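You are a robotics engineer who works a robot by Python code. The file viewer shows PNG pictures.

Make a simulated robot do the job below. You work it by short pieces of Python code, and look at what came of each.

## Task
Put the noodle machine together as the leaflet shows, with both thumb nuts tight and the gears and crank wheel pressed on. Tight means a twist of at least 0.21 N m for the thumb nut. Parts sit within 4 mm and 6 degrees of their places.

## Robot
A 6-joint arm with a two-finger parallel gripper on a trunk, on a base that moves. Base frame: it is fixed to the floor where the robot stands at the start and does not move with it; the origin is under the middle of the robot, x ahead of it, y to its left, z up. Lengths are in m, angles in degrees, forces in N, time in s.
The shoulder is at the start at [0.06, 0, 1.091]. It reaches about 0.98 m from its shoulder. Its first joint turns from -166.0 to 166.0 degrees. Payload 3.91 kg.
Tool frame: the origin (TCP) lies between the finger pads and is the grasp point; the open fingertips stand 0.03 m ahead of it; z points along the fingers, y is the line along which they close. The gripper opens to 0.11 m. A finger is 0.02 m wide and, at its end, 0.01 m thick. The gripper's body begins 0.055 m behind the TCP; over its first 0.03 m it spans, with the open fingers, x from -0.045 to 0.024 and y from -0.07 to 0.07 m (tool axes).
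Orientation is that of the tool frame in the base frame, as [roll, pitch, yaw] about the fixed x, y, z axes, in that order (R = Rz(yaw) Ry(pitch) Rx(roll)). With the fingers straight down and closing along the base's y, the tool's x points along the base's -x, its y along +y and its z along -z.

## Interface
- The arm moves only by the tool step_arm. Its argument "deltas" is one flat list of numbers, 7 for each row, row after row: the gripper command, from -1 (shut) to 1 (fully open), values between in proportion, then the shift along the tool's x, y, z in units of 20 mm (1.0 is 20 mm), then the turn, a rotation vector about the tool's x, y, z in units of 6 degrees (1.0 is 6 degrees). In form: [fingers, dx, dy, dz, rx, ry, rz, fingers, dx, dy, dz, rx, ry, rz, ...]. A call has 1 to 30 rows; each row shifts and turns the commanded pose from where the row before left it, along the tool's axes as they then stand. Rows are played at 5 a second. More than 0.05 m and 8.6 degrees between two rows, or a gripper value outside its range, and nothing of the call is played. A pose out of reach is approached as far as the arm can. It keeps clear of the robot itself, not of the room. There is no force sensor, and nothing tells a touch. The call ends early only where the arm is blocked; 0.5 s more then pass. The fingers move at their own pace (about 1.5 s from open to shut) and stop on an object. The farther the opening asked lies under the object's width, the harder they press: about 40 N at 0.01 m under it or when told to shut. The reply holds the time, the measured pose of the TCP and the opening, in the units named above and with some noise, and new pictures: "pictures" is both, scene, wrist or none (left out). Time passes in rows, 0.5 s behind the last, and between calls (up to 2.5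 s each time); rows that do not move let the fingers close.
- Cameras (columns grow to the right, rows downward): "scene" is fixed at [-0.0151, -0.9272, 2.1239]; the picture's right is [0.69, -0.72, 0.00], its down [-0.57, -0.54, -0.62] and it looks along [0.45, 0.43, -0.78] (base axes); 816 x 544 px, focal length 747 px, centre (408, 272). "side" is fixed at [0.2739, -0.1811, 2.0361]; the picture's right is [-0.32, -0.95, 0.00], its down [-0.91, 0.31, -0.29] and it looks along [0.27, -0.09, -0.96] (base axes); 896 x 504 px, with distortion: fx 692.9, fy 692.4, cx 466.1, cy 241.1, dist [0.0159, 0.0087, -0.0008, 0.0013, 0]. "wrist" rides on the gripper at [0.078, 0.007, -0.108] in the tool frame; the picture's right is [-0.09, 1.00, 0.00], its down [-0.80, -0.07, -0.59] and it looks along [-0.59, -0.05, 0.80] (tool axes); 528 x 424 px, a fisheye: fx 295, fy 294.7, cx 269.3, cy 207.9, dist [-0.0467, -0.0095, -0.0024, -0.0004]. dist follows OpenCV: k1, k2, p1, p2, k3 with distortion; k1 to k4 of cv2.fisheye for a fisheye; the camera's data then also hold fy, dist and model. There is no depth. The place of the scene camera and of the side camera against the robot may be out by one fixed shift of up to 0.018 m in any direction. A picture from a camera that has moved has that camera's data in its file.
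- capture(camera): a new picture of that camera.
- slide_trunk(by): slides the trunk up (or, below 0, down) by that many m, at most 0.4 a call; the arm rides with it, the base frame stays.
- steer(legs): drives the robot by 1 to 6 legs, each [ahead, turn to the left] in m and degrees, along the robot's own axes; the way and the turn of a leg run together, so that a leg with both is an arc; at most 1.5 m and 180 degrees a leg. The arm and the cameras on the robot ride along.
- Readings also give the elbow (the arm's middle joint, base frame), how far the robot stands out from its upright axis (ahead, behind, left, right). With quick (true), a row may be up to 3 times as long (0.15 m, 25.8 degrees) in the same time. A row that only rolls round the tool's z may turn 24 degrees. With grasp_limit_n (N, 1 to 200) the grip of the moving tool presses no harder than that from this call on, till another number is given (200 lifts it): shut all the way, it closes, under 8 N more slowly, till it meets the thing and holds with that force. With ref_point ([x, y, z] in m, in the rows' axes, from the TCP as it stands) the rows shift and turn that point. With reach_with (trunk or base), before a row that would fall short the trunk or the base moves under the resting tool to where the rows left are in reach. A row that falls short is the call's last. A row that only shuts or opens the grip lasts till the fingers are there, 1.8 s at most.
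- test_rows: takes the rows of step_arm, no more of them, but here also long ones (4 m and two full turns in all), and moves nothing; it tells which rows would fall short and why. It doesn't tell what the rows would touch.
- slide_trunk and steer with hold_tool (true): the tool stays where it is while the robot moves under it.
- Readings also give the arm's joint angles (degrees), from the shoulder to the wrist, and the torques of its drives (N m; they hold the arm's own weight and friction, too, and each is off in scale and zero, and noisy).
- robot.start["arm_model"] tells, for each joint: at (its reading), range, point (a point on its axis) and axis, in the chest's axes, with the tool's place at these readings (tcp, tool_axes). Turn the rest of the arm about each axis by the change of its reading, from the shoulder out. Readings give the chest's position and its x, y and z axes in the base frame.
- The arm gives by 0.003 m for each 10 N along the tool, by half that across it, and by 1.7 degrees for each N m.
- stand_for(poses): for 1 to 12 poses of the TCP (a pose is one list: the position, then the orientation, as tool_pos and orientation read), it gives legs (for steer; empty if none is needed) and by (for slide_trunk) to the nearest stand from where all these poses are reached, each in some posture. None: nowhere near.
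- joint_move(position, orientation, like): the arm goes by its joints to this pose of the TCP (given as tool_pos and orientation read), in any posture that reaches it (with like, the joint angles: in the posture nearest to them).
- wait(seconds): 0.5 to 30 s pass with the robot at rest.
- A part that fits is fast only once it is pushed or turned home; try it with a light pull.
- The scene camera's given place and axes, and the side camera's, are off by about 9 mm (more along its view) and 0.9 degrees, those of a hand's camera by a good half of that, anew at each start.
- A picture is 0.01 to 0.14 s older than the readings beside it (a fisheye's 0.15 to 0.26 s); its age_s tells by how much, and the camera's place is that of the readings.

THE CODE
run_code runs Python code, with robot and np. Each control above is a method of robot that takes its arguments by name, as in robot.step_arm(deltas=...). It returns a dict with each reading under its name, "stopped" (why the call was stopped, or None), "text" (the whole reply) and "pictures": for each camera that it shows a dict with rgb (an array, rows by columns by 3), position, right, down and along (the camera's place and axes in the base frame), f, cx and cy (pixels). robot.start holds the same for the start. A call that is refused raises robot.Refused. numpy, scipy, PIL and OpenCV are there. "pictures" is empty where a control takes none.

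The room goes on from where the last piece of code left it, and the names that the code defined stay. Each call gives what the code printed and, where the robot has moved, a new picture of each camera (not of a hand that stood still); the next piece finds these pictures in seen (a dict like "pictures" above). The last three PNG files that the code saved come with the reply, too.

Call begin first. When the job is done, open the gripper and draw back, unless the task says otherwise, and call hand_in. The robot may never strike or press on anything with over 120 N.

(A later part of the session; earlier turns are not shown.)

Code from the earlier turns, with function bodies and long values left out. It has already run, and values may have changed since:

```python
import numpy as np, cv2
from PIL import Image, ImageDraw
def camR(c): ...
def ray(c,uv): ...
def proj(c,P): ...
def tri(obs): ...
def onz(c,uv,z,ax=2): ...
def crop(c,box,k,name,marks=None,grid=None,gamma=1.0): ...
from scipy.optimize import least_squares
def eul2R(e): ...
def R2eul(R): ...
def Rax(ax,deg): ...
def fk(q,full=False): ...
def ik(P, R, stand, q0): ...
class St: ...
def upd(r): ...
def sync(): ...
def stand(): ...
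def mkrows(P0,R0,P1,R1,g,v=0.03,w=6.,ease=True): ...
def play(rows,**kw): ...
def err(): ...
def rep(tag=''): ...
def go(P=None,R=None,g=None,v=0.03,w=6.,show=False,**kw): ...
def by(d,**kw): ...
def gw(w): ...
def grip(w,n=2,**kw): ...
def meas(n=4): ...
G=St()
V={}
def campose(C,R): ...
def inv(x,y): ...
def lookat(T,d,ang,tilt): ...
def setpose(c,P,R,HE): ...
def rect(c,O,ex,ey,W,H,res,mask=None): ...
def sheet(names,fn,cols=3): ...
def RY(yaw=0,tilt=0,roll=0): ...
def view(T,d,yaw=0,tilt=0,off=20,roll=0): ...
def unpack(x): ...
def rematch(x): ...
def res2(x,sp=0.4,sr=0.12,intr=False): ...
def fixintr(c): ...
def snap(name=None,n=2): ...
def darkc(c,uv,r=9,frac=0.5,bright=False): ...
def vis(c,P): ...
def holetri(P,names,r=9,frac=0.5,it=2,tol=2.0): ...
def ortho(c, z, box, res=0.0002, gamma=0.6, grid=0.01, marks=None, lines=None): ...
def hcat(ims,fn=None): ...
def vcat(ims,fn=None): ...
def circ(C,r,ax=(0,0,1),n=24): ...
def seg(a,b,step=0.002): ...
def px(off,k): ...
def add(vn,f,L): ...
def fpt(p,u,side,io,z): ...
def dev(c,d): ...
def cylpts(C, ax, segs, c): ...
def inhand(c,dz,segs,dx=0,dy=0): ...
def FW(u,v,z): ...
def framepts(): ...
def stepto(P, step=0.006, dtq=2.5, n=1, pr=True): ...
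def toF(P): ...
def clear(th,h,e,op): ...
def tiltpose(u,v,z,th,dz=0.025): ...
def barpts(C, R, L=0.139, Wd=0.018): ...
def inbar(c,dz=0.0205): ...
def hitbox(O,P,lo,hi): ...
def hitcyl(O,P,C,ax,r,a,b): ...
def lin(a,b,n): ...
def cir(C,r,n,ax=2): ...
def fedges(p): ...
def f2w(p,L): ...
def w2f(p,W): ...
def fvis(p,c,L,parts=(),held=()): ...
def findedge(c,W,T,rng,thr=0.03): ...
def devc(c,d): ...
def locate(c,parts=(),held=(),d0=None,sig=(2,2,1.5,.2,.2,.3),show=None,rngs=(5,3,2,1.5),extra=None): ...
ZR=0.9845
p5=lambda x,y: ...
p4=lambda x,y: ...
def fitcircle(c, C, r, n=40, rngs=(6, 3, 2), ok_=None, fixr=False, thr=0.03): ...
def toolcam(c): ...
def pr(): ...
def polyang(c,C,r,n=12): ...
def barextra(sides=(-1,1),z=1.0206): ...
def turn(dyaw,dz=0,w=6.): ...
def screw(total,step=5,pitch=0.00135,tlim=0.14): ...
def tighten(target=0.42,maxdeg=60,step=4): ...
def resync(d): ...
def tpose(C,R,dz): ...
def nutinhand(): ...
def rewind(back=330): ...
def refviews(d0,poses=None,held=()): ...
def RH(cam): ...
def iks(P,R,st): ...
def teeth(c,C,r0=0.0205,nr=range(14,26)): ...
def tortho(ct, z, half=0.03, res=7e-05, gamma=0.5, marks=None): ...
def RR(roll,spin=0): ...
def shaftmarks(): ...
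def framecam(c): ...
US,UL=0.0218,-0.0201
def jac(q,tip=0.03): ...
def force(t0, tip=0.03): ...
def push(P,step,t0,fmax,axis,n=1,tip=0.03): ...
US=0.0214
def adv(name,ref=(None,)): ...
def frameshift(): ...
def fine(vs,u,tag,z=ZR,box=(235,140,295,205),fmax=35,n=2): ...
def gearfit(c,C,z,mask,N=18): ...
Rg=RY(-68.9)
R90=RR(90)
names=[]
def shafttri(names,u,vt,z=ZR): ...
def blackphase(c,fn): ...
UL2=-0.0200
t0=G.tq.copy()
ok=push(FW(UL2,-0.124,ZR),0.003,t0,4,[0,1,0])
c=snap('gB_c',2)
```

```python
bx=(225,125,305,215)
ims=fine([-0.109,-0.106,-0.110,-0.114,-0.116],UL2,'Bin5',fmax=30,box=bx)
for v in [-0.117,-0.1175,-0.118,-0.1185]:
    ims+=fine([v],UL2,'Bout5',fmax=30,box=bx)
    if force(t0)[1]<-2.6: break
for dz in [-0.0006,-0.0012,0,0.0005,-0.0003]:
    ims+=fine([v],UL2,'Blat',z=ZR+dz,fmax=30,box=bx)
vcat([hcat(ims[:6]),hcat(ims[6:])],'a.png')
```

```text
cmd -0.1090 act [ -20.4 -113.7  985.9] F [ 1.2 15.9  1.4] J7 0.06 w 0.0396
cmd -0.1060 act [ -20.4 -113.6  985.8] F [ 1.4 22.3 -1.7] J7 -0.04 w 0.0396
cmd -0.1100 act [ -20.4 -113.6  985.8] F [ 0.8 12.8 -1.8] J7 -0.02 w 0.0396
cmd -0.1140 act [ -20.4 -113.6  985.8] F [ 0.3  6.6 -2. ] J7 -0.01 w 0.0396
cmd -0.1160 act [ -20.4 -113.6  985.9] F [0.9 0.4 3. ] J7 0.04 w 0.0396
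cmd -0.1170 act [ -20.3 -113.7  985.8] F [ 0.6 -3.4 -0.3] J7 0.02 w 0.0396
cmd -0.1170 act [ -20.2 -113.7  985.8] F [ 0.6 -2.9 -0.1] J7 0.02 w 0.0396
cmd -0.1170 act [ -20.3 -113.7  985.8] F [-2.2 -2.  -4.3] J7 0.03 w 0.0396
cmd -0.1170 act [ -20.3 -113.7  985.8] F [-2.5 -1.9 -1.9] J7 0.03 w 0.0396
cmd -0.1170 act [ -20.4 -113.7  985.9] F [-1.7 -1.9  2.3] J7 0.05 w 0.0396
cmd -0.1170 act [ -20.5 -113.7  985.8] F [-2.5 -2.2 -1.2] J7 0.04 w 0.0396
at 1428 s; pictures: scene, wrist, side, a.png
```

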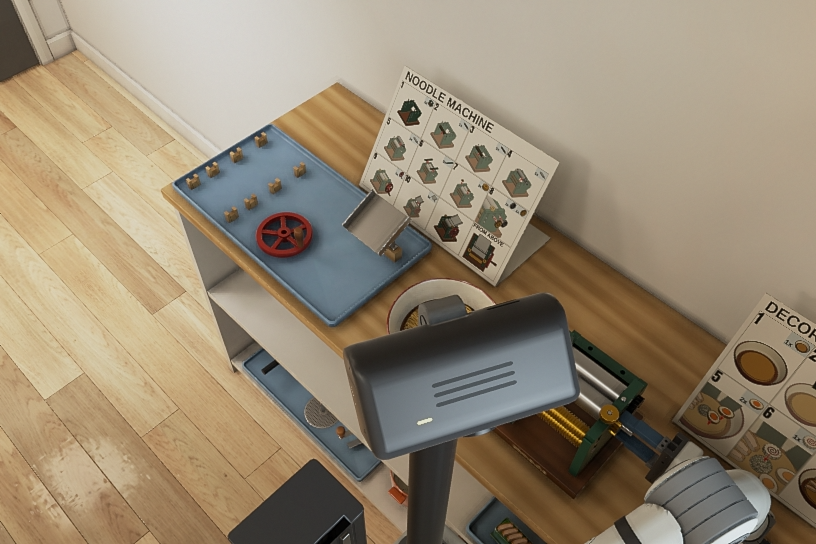

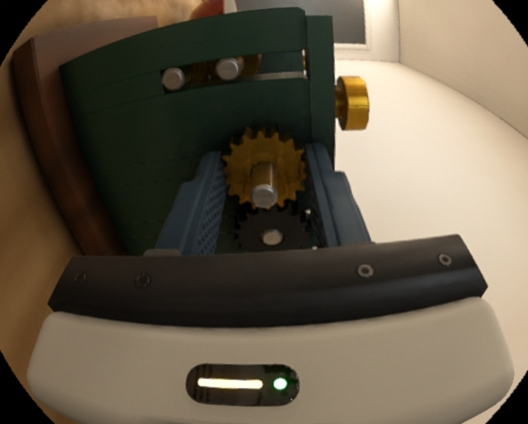

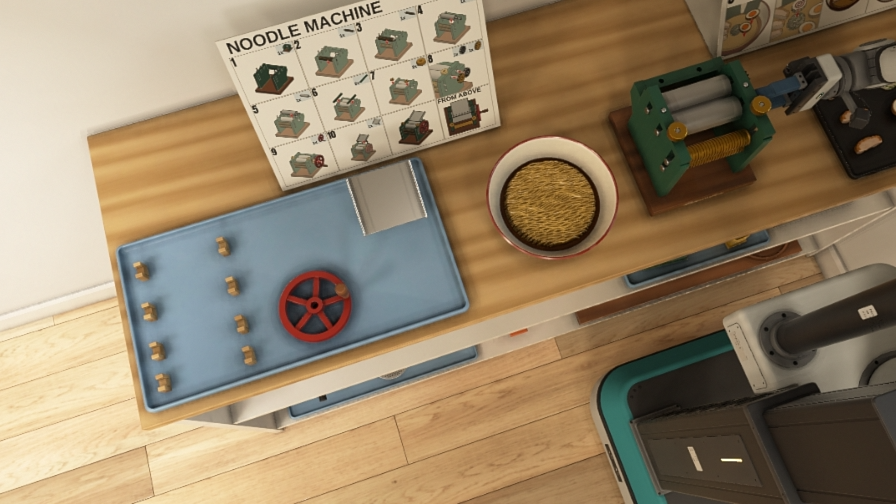

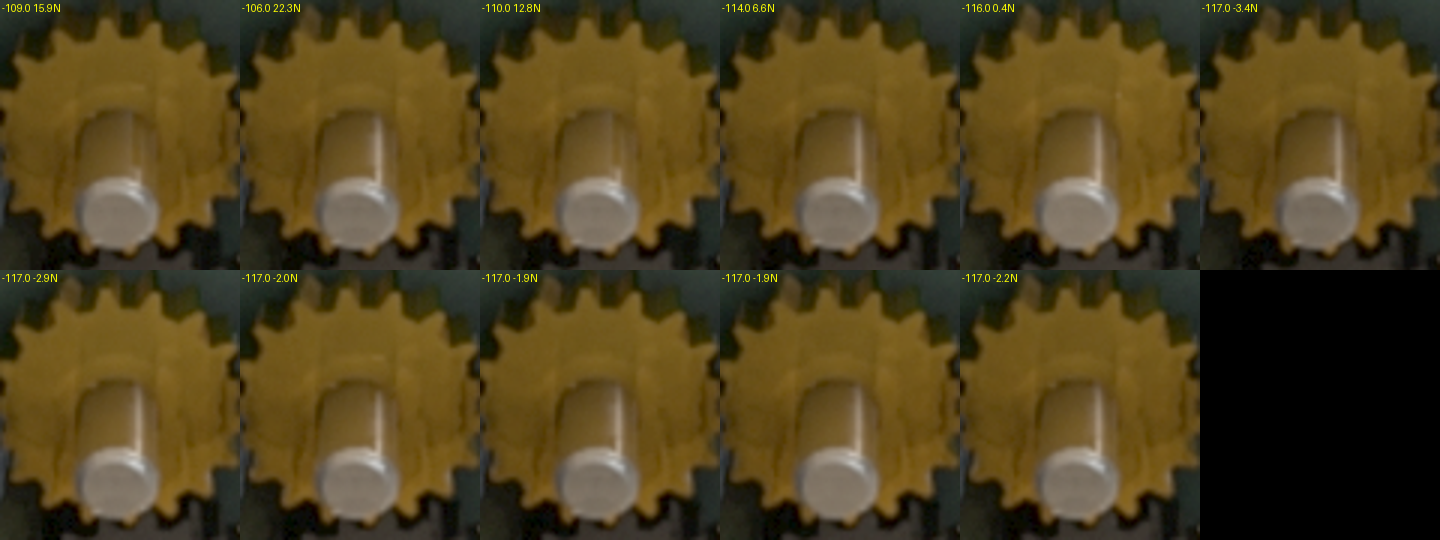

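```python
fine([-0.1155],UL2,'neu',z=ZR-0.0002)
grip(0.052,n=6); meas(1); pr()
go(FW(UL2,-0.165,ZR),v=0.006); meas(1); c=snap('gB_done',3)
go(FW(0.02,-0.16,ZR),v=0.008); meas(1); c2=snap('gB_done2',3)
hcat([crop(x,(190,20,350,220),4,None,gamma=.55) for x in (c,c2)],'a.png')
for k in ['leaf0','l4','l8','l6','l5','l2','l9','l12']: print(k,V[k]['rgb'].shape,V[k]['cP'])
vcat([hcat([Image.fromarray(V[k]['rgb']) for k in ks]) for ks in (['l8','l9'],['l12','l6'])],'b.png')
```

```text
cmd -0.1155 act [ -20.5 -113.7  985.8] F [-2.9  1.6 -2.7] J7 0.02 w 0.0396
[ 0.634  -0.8314  0.9843] e [ 0.2  2.9 -0. ] a [ 0.1  0.2 -0.2] tq [  1.47 -20.62  -4.4    0.86   1.38   0.06] w 0.0519
leaf0 (424, 528, 3) [ 0.62 -0.22  1.2 ]
l4 (424, 528, 3) [ 0.8394 -0.357   1.1498]
l8 (424, 528, 3) [ 0.7964 -0.357   1.0788]
l6 (424, 528, 3) [ 0.7964 -0.207   1.0788]
l5 (424, 528, 3) [ 0.7964 -0.087   1.0788]
l2 (424, 528, 3) [ 0.8394 -0.207   1.1498]
l9 (424, 528, 3) [ 0.7598 -0.077   1.0509]
l12 (424, 528, 3) [ 0.7598 -0.357   1.0509]
at 1438 s; pictures: scene, wrist, side, a.png, b.png
```

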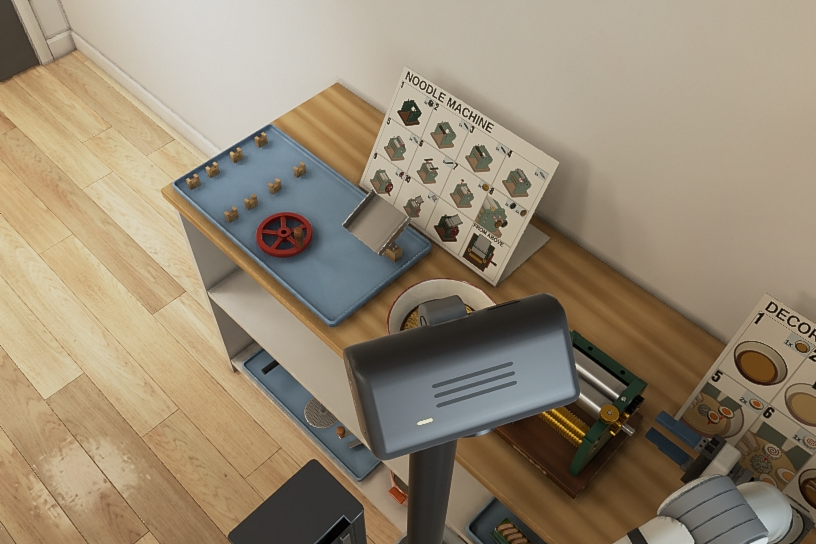

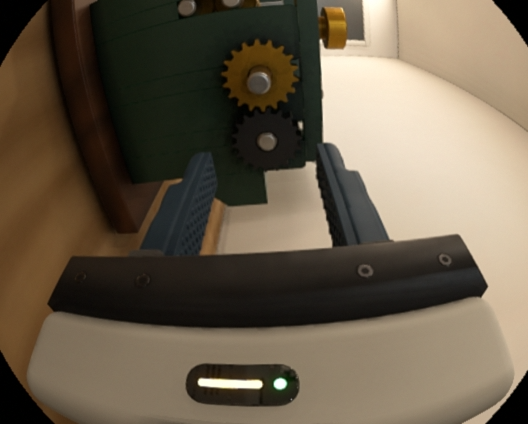

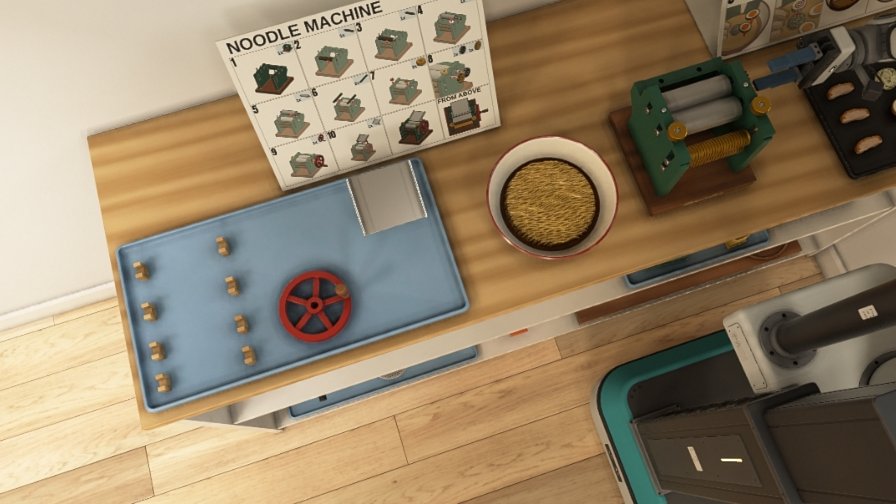

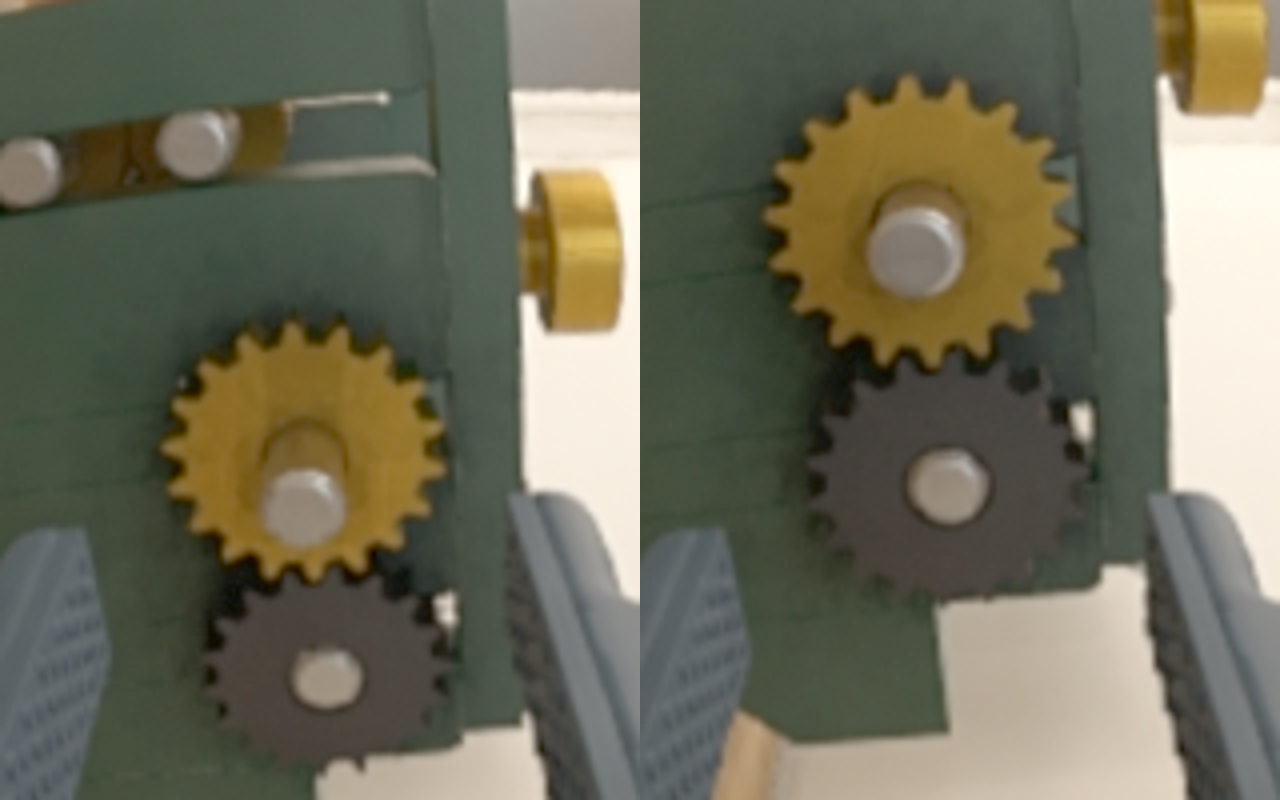

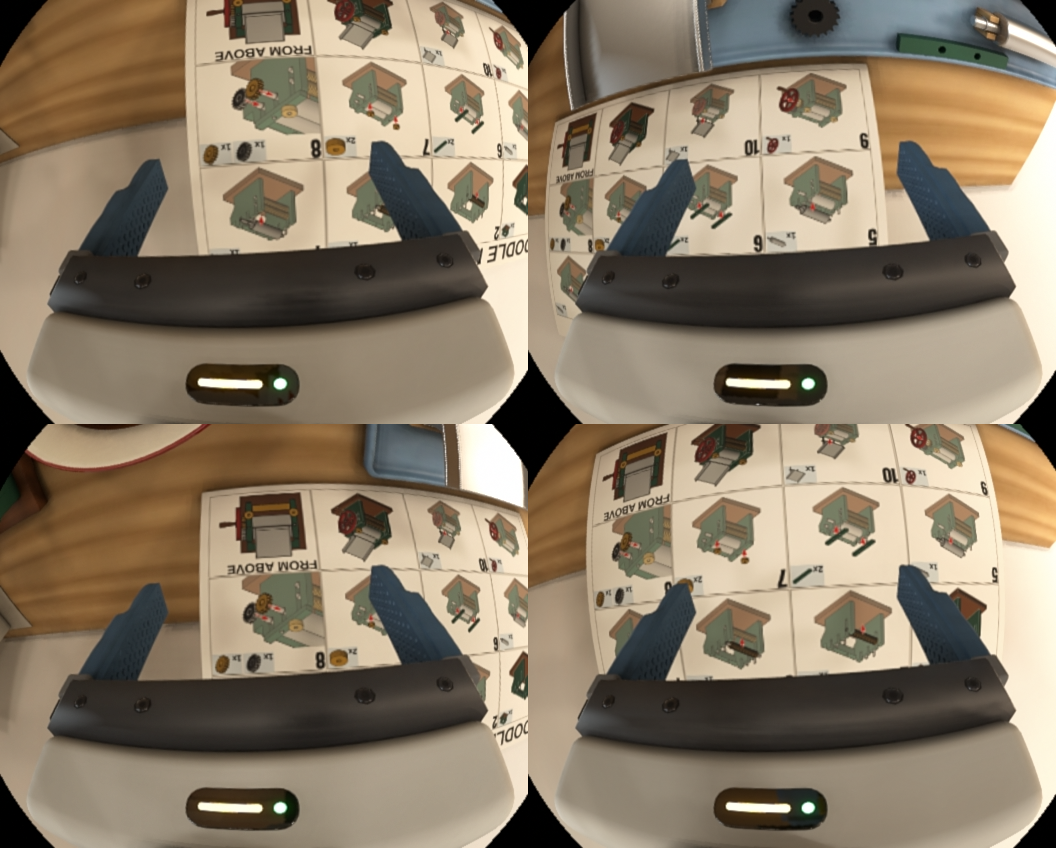

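```python
a=crop(V['l9'],(230,60,335,160),7,None,gamma=.8).rotate(180)
b=crop(V['l12'],(205,60,400,160),7,None,gamma=.8).rotate(180)
a.save('a.png'); b.save('b.png')
```

```text
at 1438 s; pictures: a.png, b.png
```

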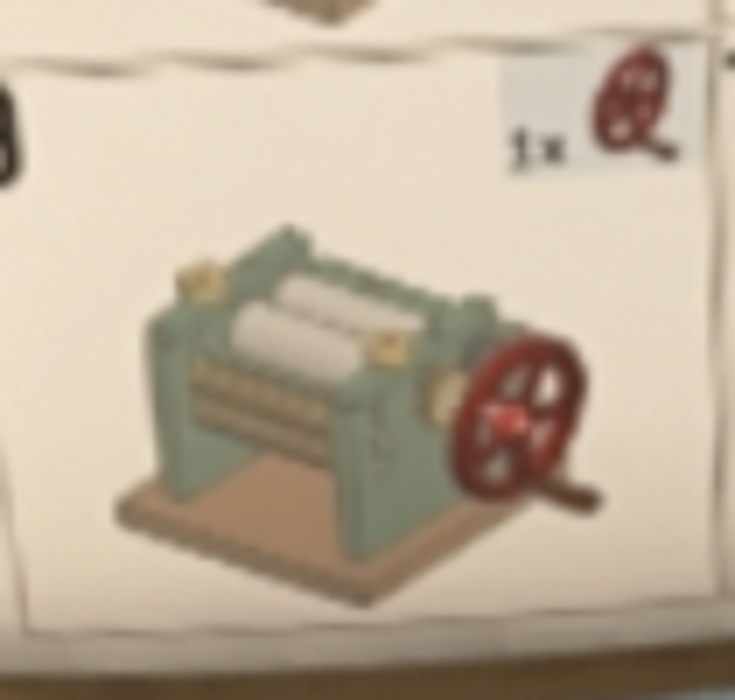

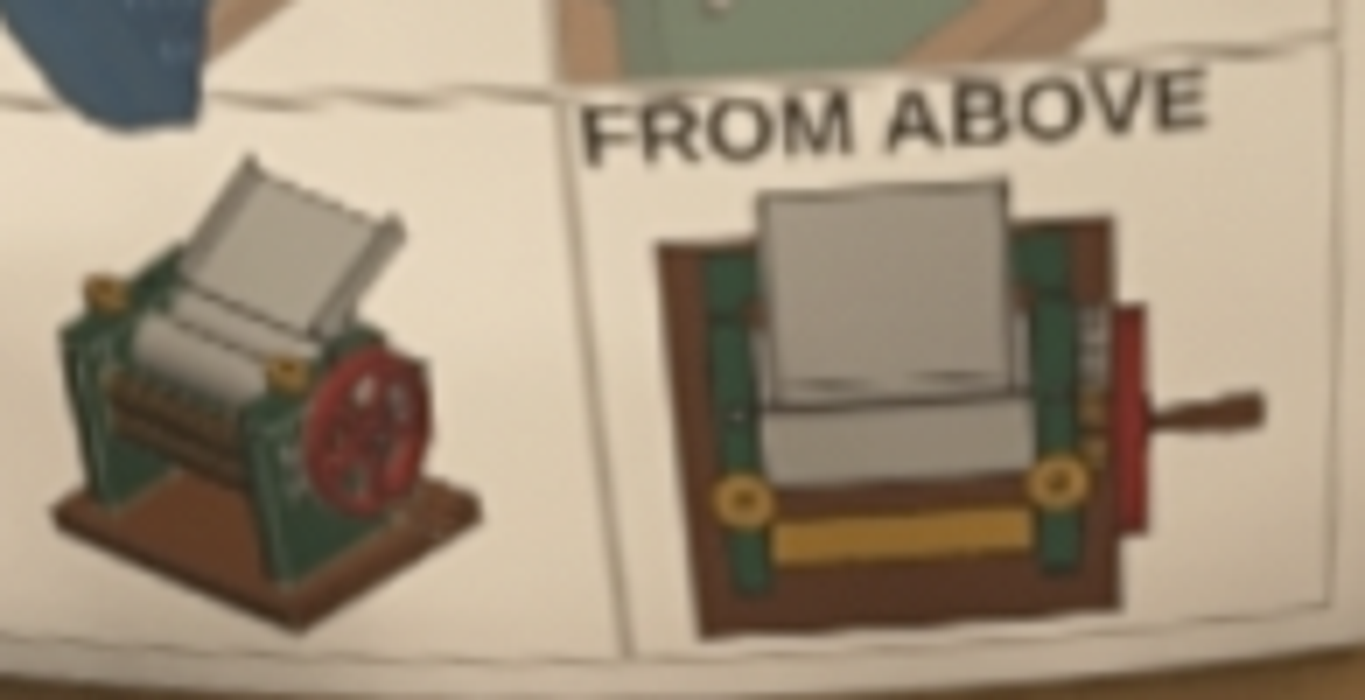

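```python
go(FW(0.02,-0.165,1.03),RR(80),v=0.015,w=5)
go(FW(0.01,-0.155,1.09),RR(45),w=5)
go(FW(0,-0.15,1.13),RR(0),w=5)
go([0.60,-0.80,1.13],RR(0)); grip(0.09,n=3)
r=upd(robot.steer(legs=[[-0.70,0]])); meas(2); sync(); print(stand()); rep()
nm=[]
for i,(P,R) in enumerate([([0.62,-0.003,1.03],RY(0)),([0.60,-0.05,1.02],RY(0)),([0.60,0.04,1.02],RY(0)),([0.56,-0.01,0.99],RY(0,20))]):
    go(P,R); meas(2); c=snap('wh%d'%i,3); nm.append('wh%d'%i); pr()
vcat([hcat([crop(V[n],(110,0,430,240),2.5,None,gamma=.7) for n in nm[i:i+2]]) for i in (0,2)],'a.png')
```

```text
(0.1122, -0.0824, -91.1, 1.0906)
 cmd [ 0.6073 -0.1005  1.1306] err mm [0. 0. 0.] deg [0. 0. 0.] w 0.0898 q [-96.  16.   0. 100.   0.  64.   6.] tq [  1.63 -13.62  -0.4   -8.5    0.14   0.22   0.02]
[ 0.62  -0.003  1.03 ] e [ 1.  -0.6 -0.4] a [0.1 0.1 0.2] tq [  1.63 -16.27  -7.56   0.12   0.22   0.02] w 0.0898
[ 0.6  -0.05  1.02] e [ 0.8 -0.3 -0.7] a [0.1 0.1 0.2] tq [  1.58 -15.02  -7.32   0.09   0.23   0.05] w 0.0898
[0.6  0.04 1.02] e [  1.9 -12.8   0.3] a [0.1 0.1 0.2] tq [  1.56 -16.3   -7.3    0.14   0.18   0.02] w 0.0898
[ 0.56 -0.01  0.99] e [  1.4 -12.3  -0.9] a [-0.1  0.  -0. ] tq [  1.52 -12.1   -6.36   0.05  -0.16  -0.01] w 0.0898
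at 1464 s; pictures: scene, wrist, side, a.png
```

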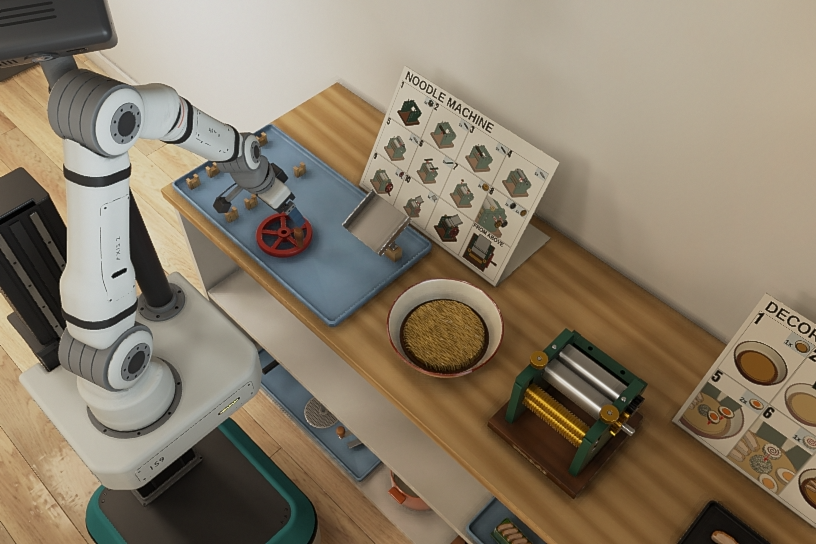

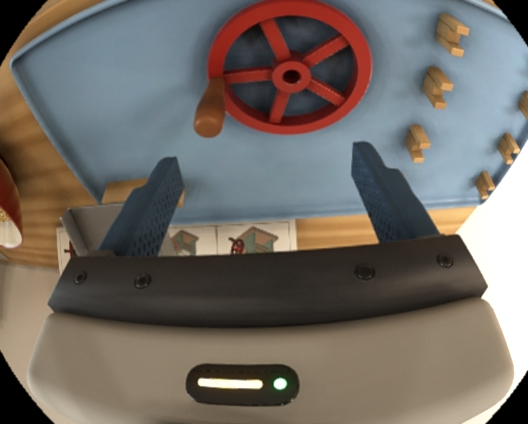

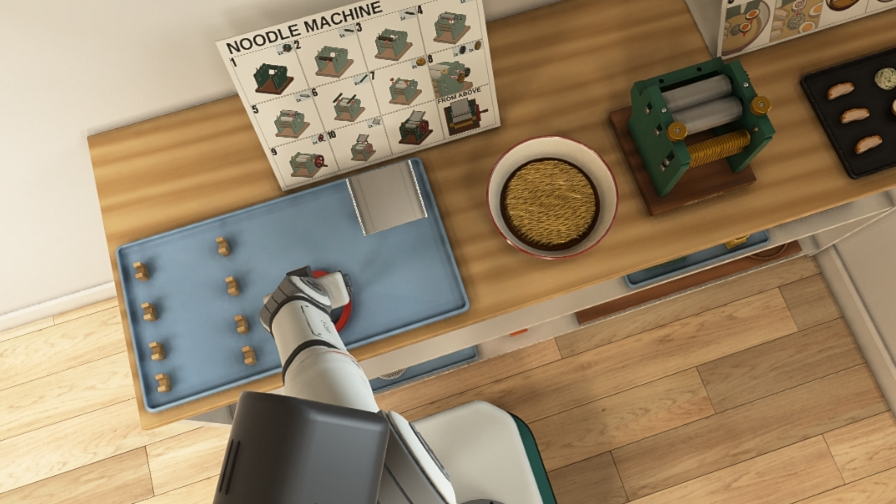

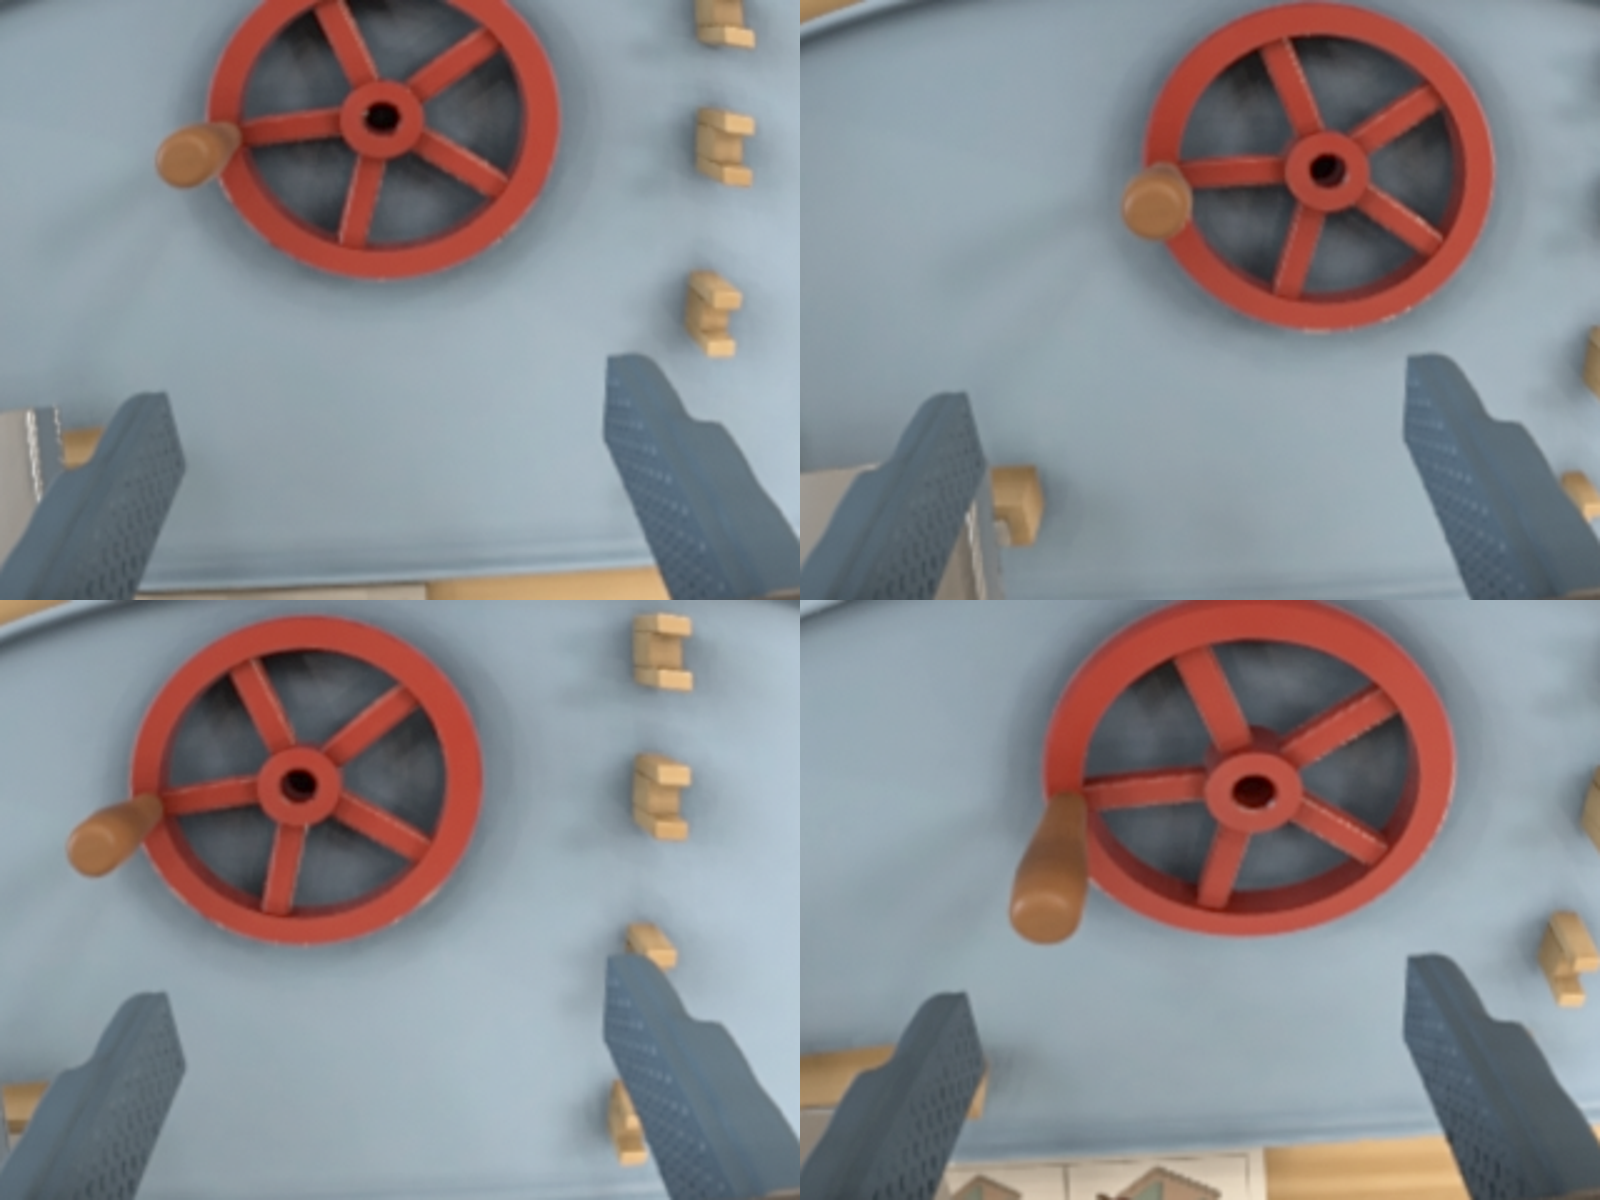

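```python
meas(2); sync(); go([0.58,-0.06,1.05],RY(0))
r=upd(robot.steer(legs=[[-0.07,0]])); meas(3); sync(); print(stand()); rep()
nm=[]
for i,(P,R) in enumerate([([0.59,0.0,1.01],RY(0)),([0.59,-0.06,1.01],RY(0)),([0.59,0.04,1.01],RY(0)),([0.545,-0.01,0.98],RY(0,25)),([0.573,-0.0,1.0],RY(90)),([0.573,-0.0,1.0],RY(-90))]):
    go(P,R,w=8); meas(2); c=snap('wh%d'%i,3); nm.append('wh%d'%i); pr()
vcat([hcat([crop(V[n],(110,0,430,240),2,None,gamma=.7,grid=20) for n in nm[i:i+3]]) for i in (0,3)],'a.png')
```

```text
(0.1144, -0.0097, -90.8, 1.0909)
 cmd [0.5809 0.0084 1.0499] err mm [0. 0. 0.] deg [0. 0. 0.] w 0.0898 q [-101.   18.    0.  111.    0.   51.   10.] tq [  1.63 -13.61  -0.43  -7.51   0.14   0.2    0.04]
[ 0.59 -0.    1.01] e [1.1 2.1 0.3] a [-0.2 -0.2  0.1] tq [  1.5  -14.92  -7.02   0.12   0.2    0.04] w 0.0898
[ 0.59 -0.06  1.01] e [-1.6 -1.1 -0.6] a [-0.2 -0.1  0.1] tq [  1.58 -14.26  -6.98   0.1    0.22   0.05] w 0.0898
[0.59 0.04 1.01] e [-1.2  1.8 -0.1] a [-0.2 -0.2  0.1] tq [  1.48 -14.9   -6.99   0.14   0.2    0.01] w 0.0898
[ 0.545 -0.01   0.98 ] e [-0.4  0.3  0.4] a [-0.2 -0.1 -0. ] tq [  1.63 -10.62  -5.58   0.12  -0.18  -0.01] w 0.0898
[ 0.573 -0.     1.   ] e [-0.9  0.6 -0.6] a [-0.   0.1 -0.1] tq [  1.72 -14.16  -6.72   0.12   0.18   0.03] w 0.0898
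[ 0.573 -0.     1.   ] e [-1.1  0.4 -0.1] a [-0.3  0.1  0.4] tq [  1.57 -14.1   -6.75   0.16   0.18  -0.01] w 0.0898
at 1490 s; pictures: scene, wrist, side, a.png
```

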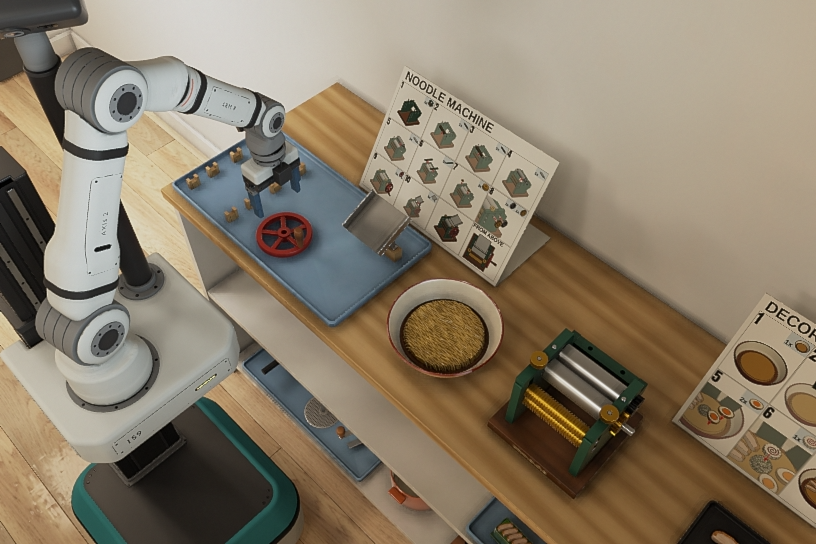

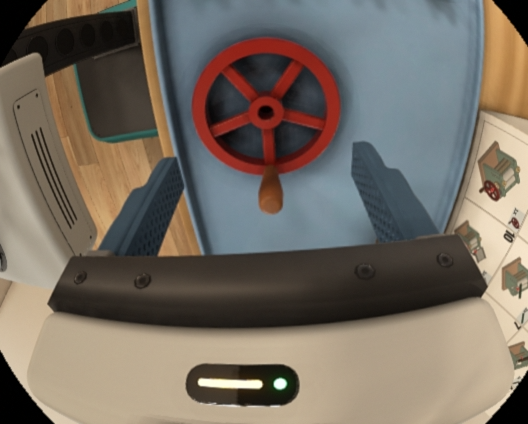

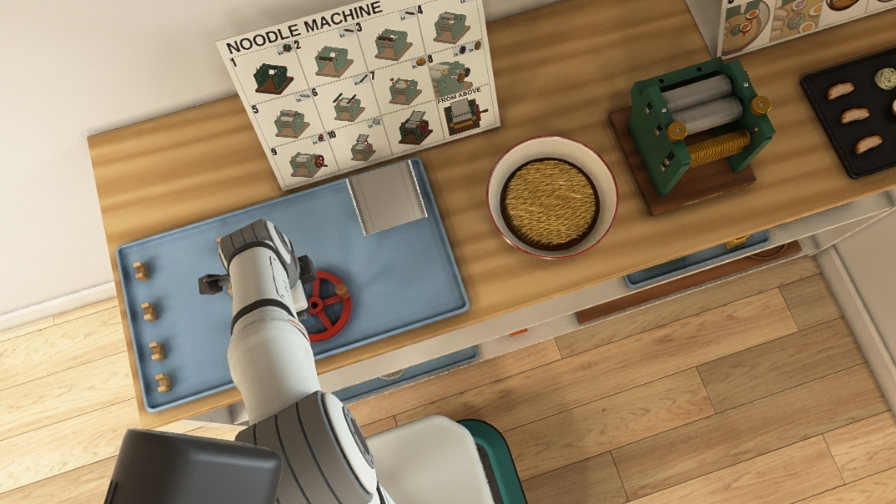

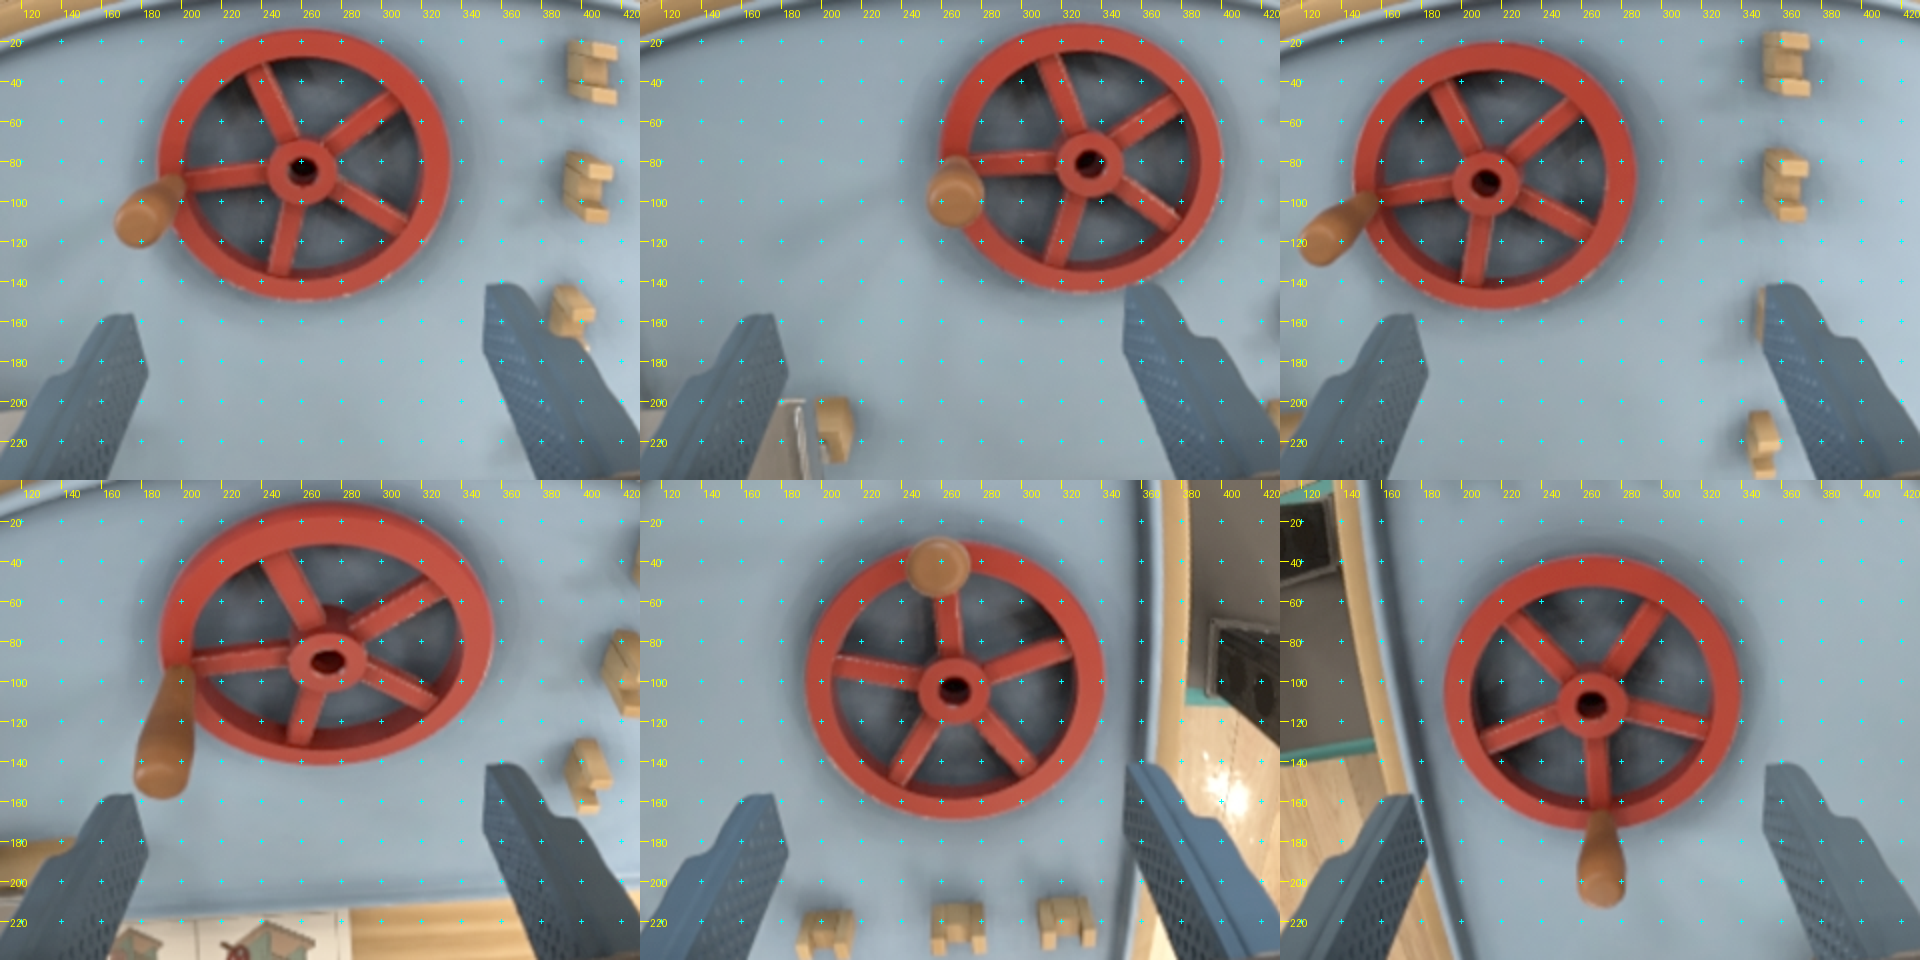

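```python
f=px((110,0),2)
hub=[(303,172),(1090-640,163),(1487-1280,184),(327,662-480),(955-640,691-480),(1591-1280,706-480)]
P,res=tri([(V[n],f(*p)) for n,p in zip(nm,hub)]); print('hub',P,res); HC=P
ht=[(137,222),(955-640,200),(1320-1280,245),(162,775-480),(939-640,566-480),(1602-1280,884-480)]
P,res=tri([(V[n],f(*p)) for n,p in zip(nm,ht)]); print('handle top',P,res); HT=P
def multicirc(names,C,r,rngs=(4,3,2),sel=None):
    x=np.r_[C,r]
    for rng in rngs:
        obs=[]
        for n in names:
            c=V[n]; P,T=cir(x[:3],x[3],48)
            if sel is not None: m=sel(c,P,x); P=P[m]; T=T[m]
            q,nn,ok,w=findedge(c,P,T,rng); obs.append((c,q[ok],w[ok]))
        def fn(y):
            y=y/1000; return np.concatenate([(np.linalg.norm(onz(c,q,y[2])[:,:2]-y[:2],axis=1)-y[3])*w/0.0003 for c,q,w in obs])
        so=least_squares(fn,x*1000,loss='cauchy'); x=so.x/1000
    return x.round(4),round(float(np.median(abs(so.fun)))*0.3,2)
def far(c,P,x): return ((P-x[:3])[:,:2]@(c['position']-x[:3])[:2]/x[3]/np.linalg.norm((c['position']-x[:3])[:2]))<0.3
print('rim outer',multicirc(nm,[HC[0],HC[1],0.874],0.06,sel=far))
print('rim inner',multicirc(nm,[HC[0],HC[1],0.874],0.048,sel=lambda c,P,x:~far(c,P,x)))
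print('hub',multicirc(nm,HC,0.014,sel=far))
print('bore',multicirc(nm,HC,0.0065,rngs=(2,2,1.5)))
ims=[ortho(V[n],0.874,(0.505,0.64,-0.075,0.065),0.00022) for n in ('wh0','wh3','wh5')]
hcat(ims,'a.png')
```

```text
hub [ 0.5719 -0.0029  0.8758] [array([-0.1, -0.2]), array([-0.6,  0.8]), array([-0.2, -0.7]), array([0.4, 0.1]), array([0.3, 0.4]), array([ 0.3, -0.2])]
handle top [ 0.5718 -0.0584  0.9237] [array([1.3, 0.3]), array([-1.3,  0.6]), array([ 0.8, -1.8]), array([-0.9,  0.3]), array([-0.1,  1.1]), array([0.4, 1.1])]
rim outer (array([ 0.5721, -0.0029,  0.8732,  0.0607]), 0.22)
rim inner (array([ 0.5722, -0.003 ,  0.8741,  0.0496]), 0.22)
hub (array([ 0.5722, -0.003 ,  0.8765,  0.0143]), 0.22)
bore (array([ 0.5721, -0.0029,  0.876 ,  0.006 ]), 0.19)
at 1490 s; pictures: a.png
```

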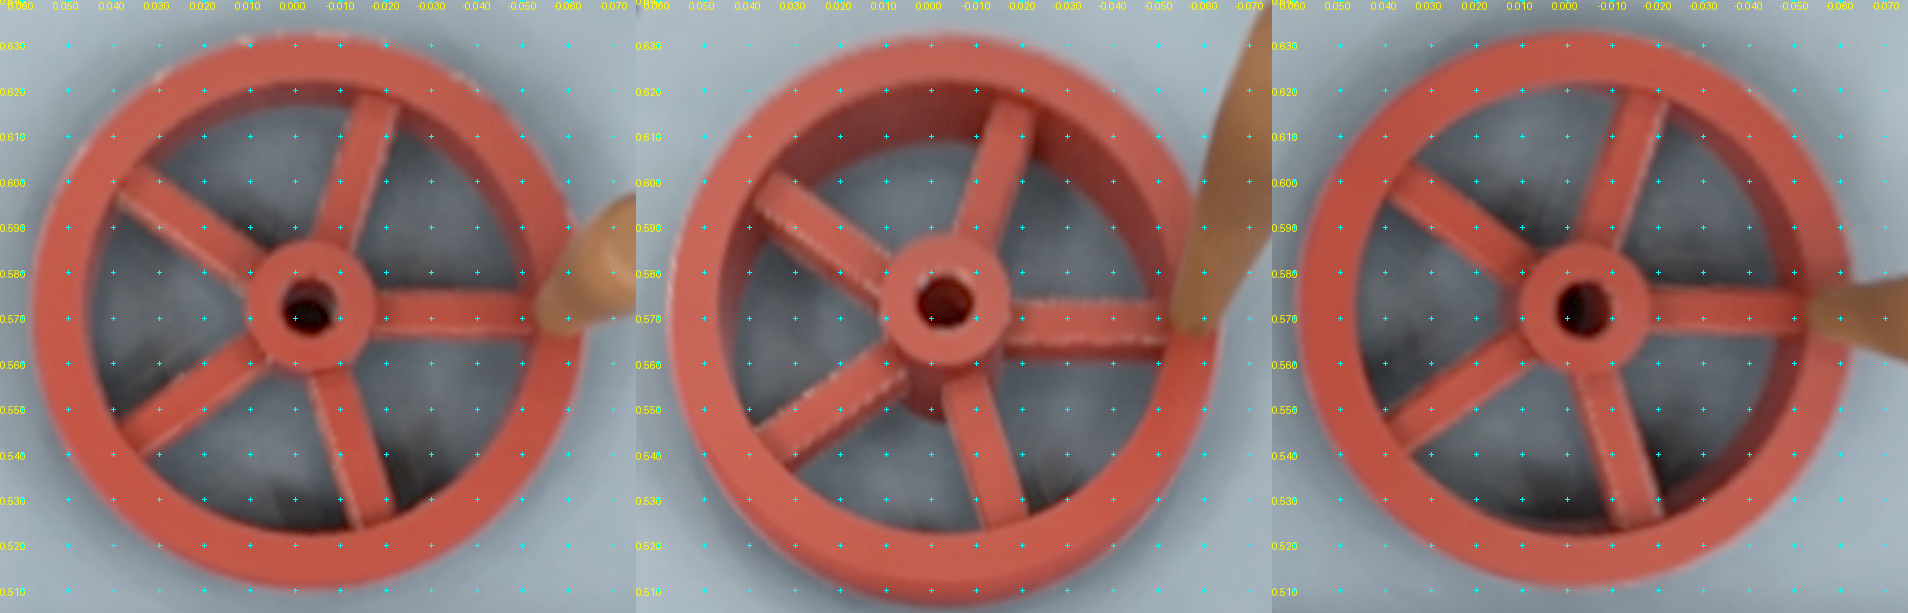

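```python
WC=np.array([0.5721,-0.003]); Rw=RY(-36); print(Rw.round(3))
Pw=WC+0.0194*Rw[:2,1]
grip(0.098,n=3)
go([*Pw,0.98],Rw,w=8); go([*Pw,0.925],v=0.01); meas(2); pr(); c=snap('whpre',3)
print(fitcircle(c,[*WC,0.8763],0.0143,rngs=(3,2,1.5)),fitcircle(c,[*WC,0.8763],0.006,rngs=(3,2,1.5)))
def foot(sg,w,z): 
    L=[(-0.01,0),(0.01,0),(0.01,0.01),(-0.01,0.01),(-0.01,0)]
    P=[np.r_[G.P[:2]+a*G.R[:2,0]+sg*(w/2+b)*G.R[:2,1],z] for a,b in L]
    return np.concatenate([seg(P[i],P[i+1]) for i in range(4)])
crop(c,(110,20,430,250),3.5,'a.png',marks=proj(c,np.r_[foot(1,0.098,0.872),foot(-1,0.098,0.872),circ([*WC,0.8763],0.0143)]),gamma=.7)
```

```text
[[-0.809  0.588  0.   ]
 [ 0.588  0.809  0.   ]
 [ 0.     0.    -1.   ]]
[0.5835 0.0127 0.925 ] e [-0.8  1.1  0. ] a [ 0.1 -0.1  0.1] tq [  1.58 -16.09  -5.64   0.14   0.22   0.03] w 0.0976
(array([ 0.5724, -0.004 ,  0.8763]), np.float64(0.014245848201345562), 40, 0.07) (array([ 0.5721, -0.0035,  0.8763]), np.float64(0.006158092771283472), 40, 0.08)
at 1496 s; pictures: scene, wrist, side, a.png
```

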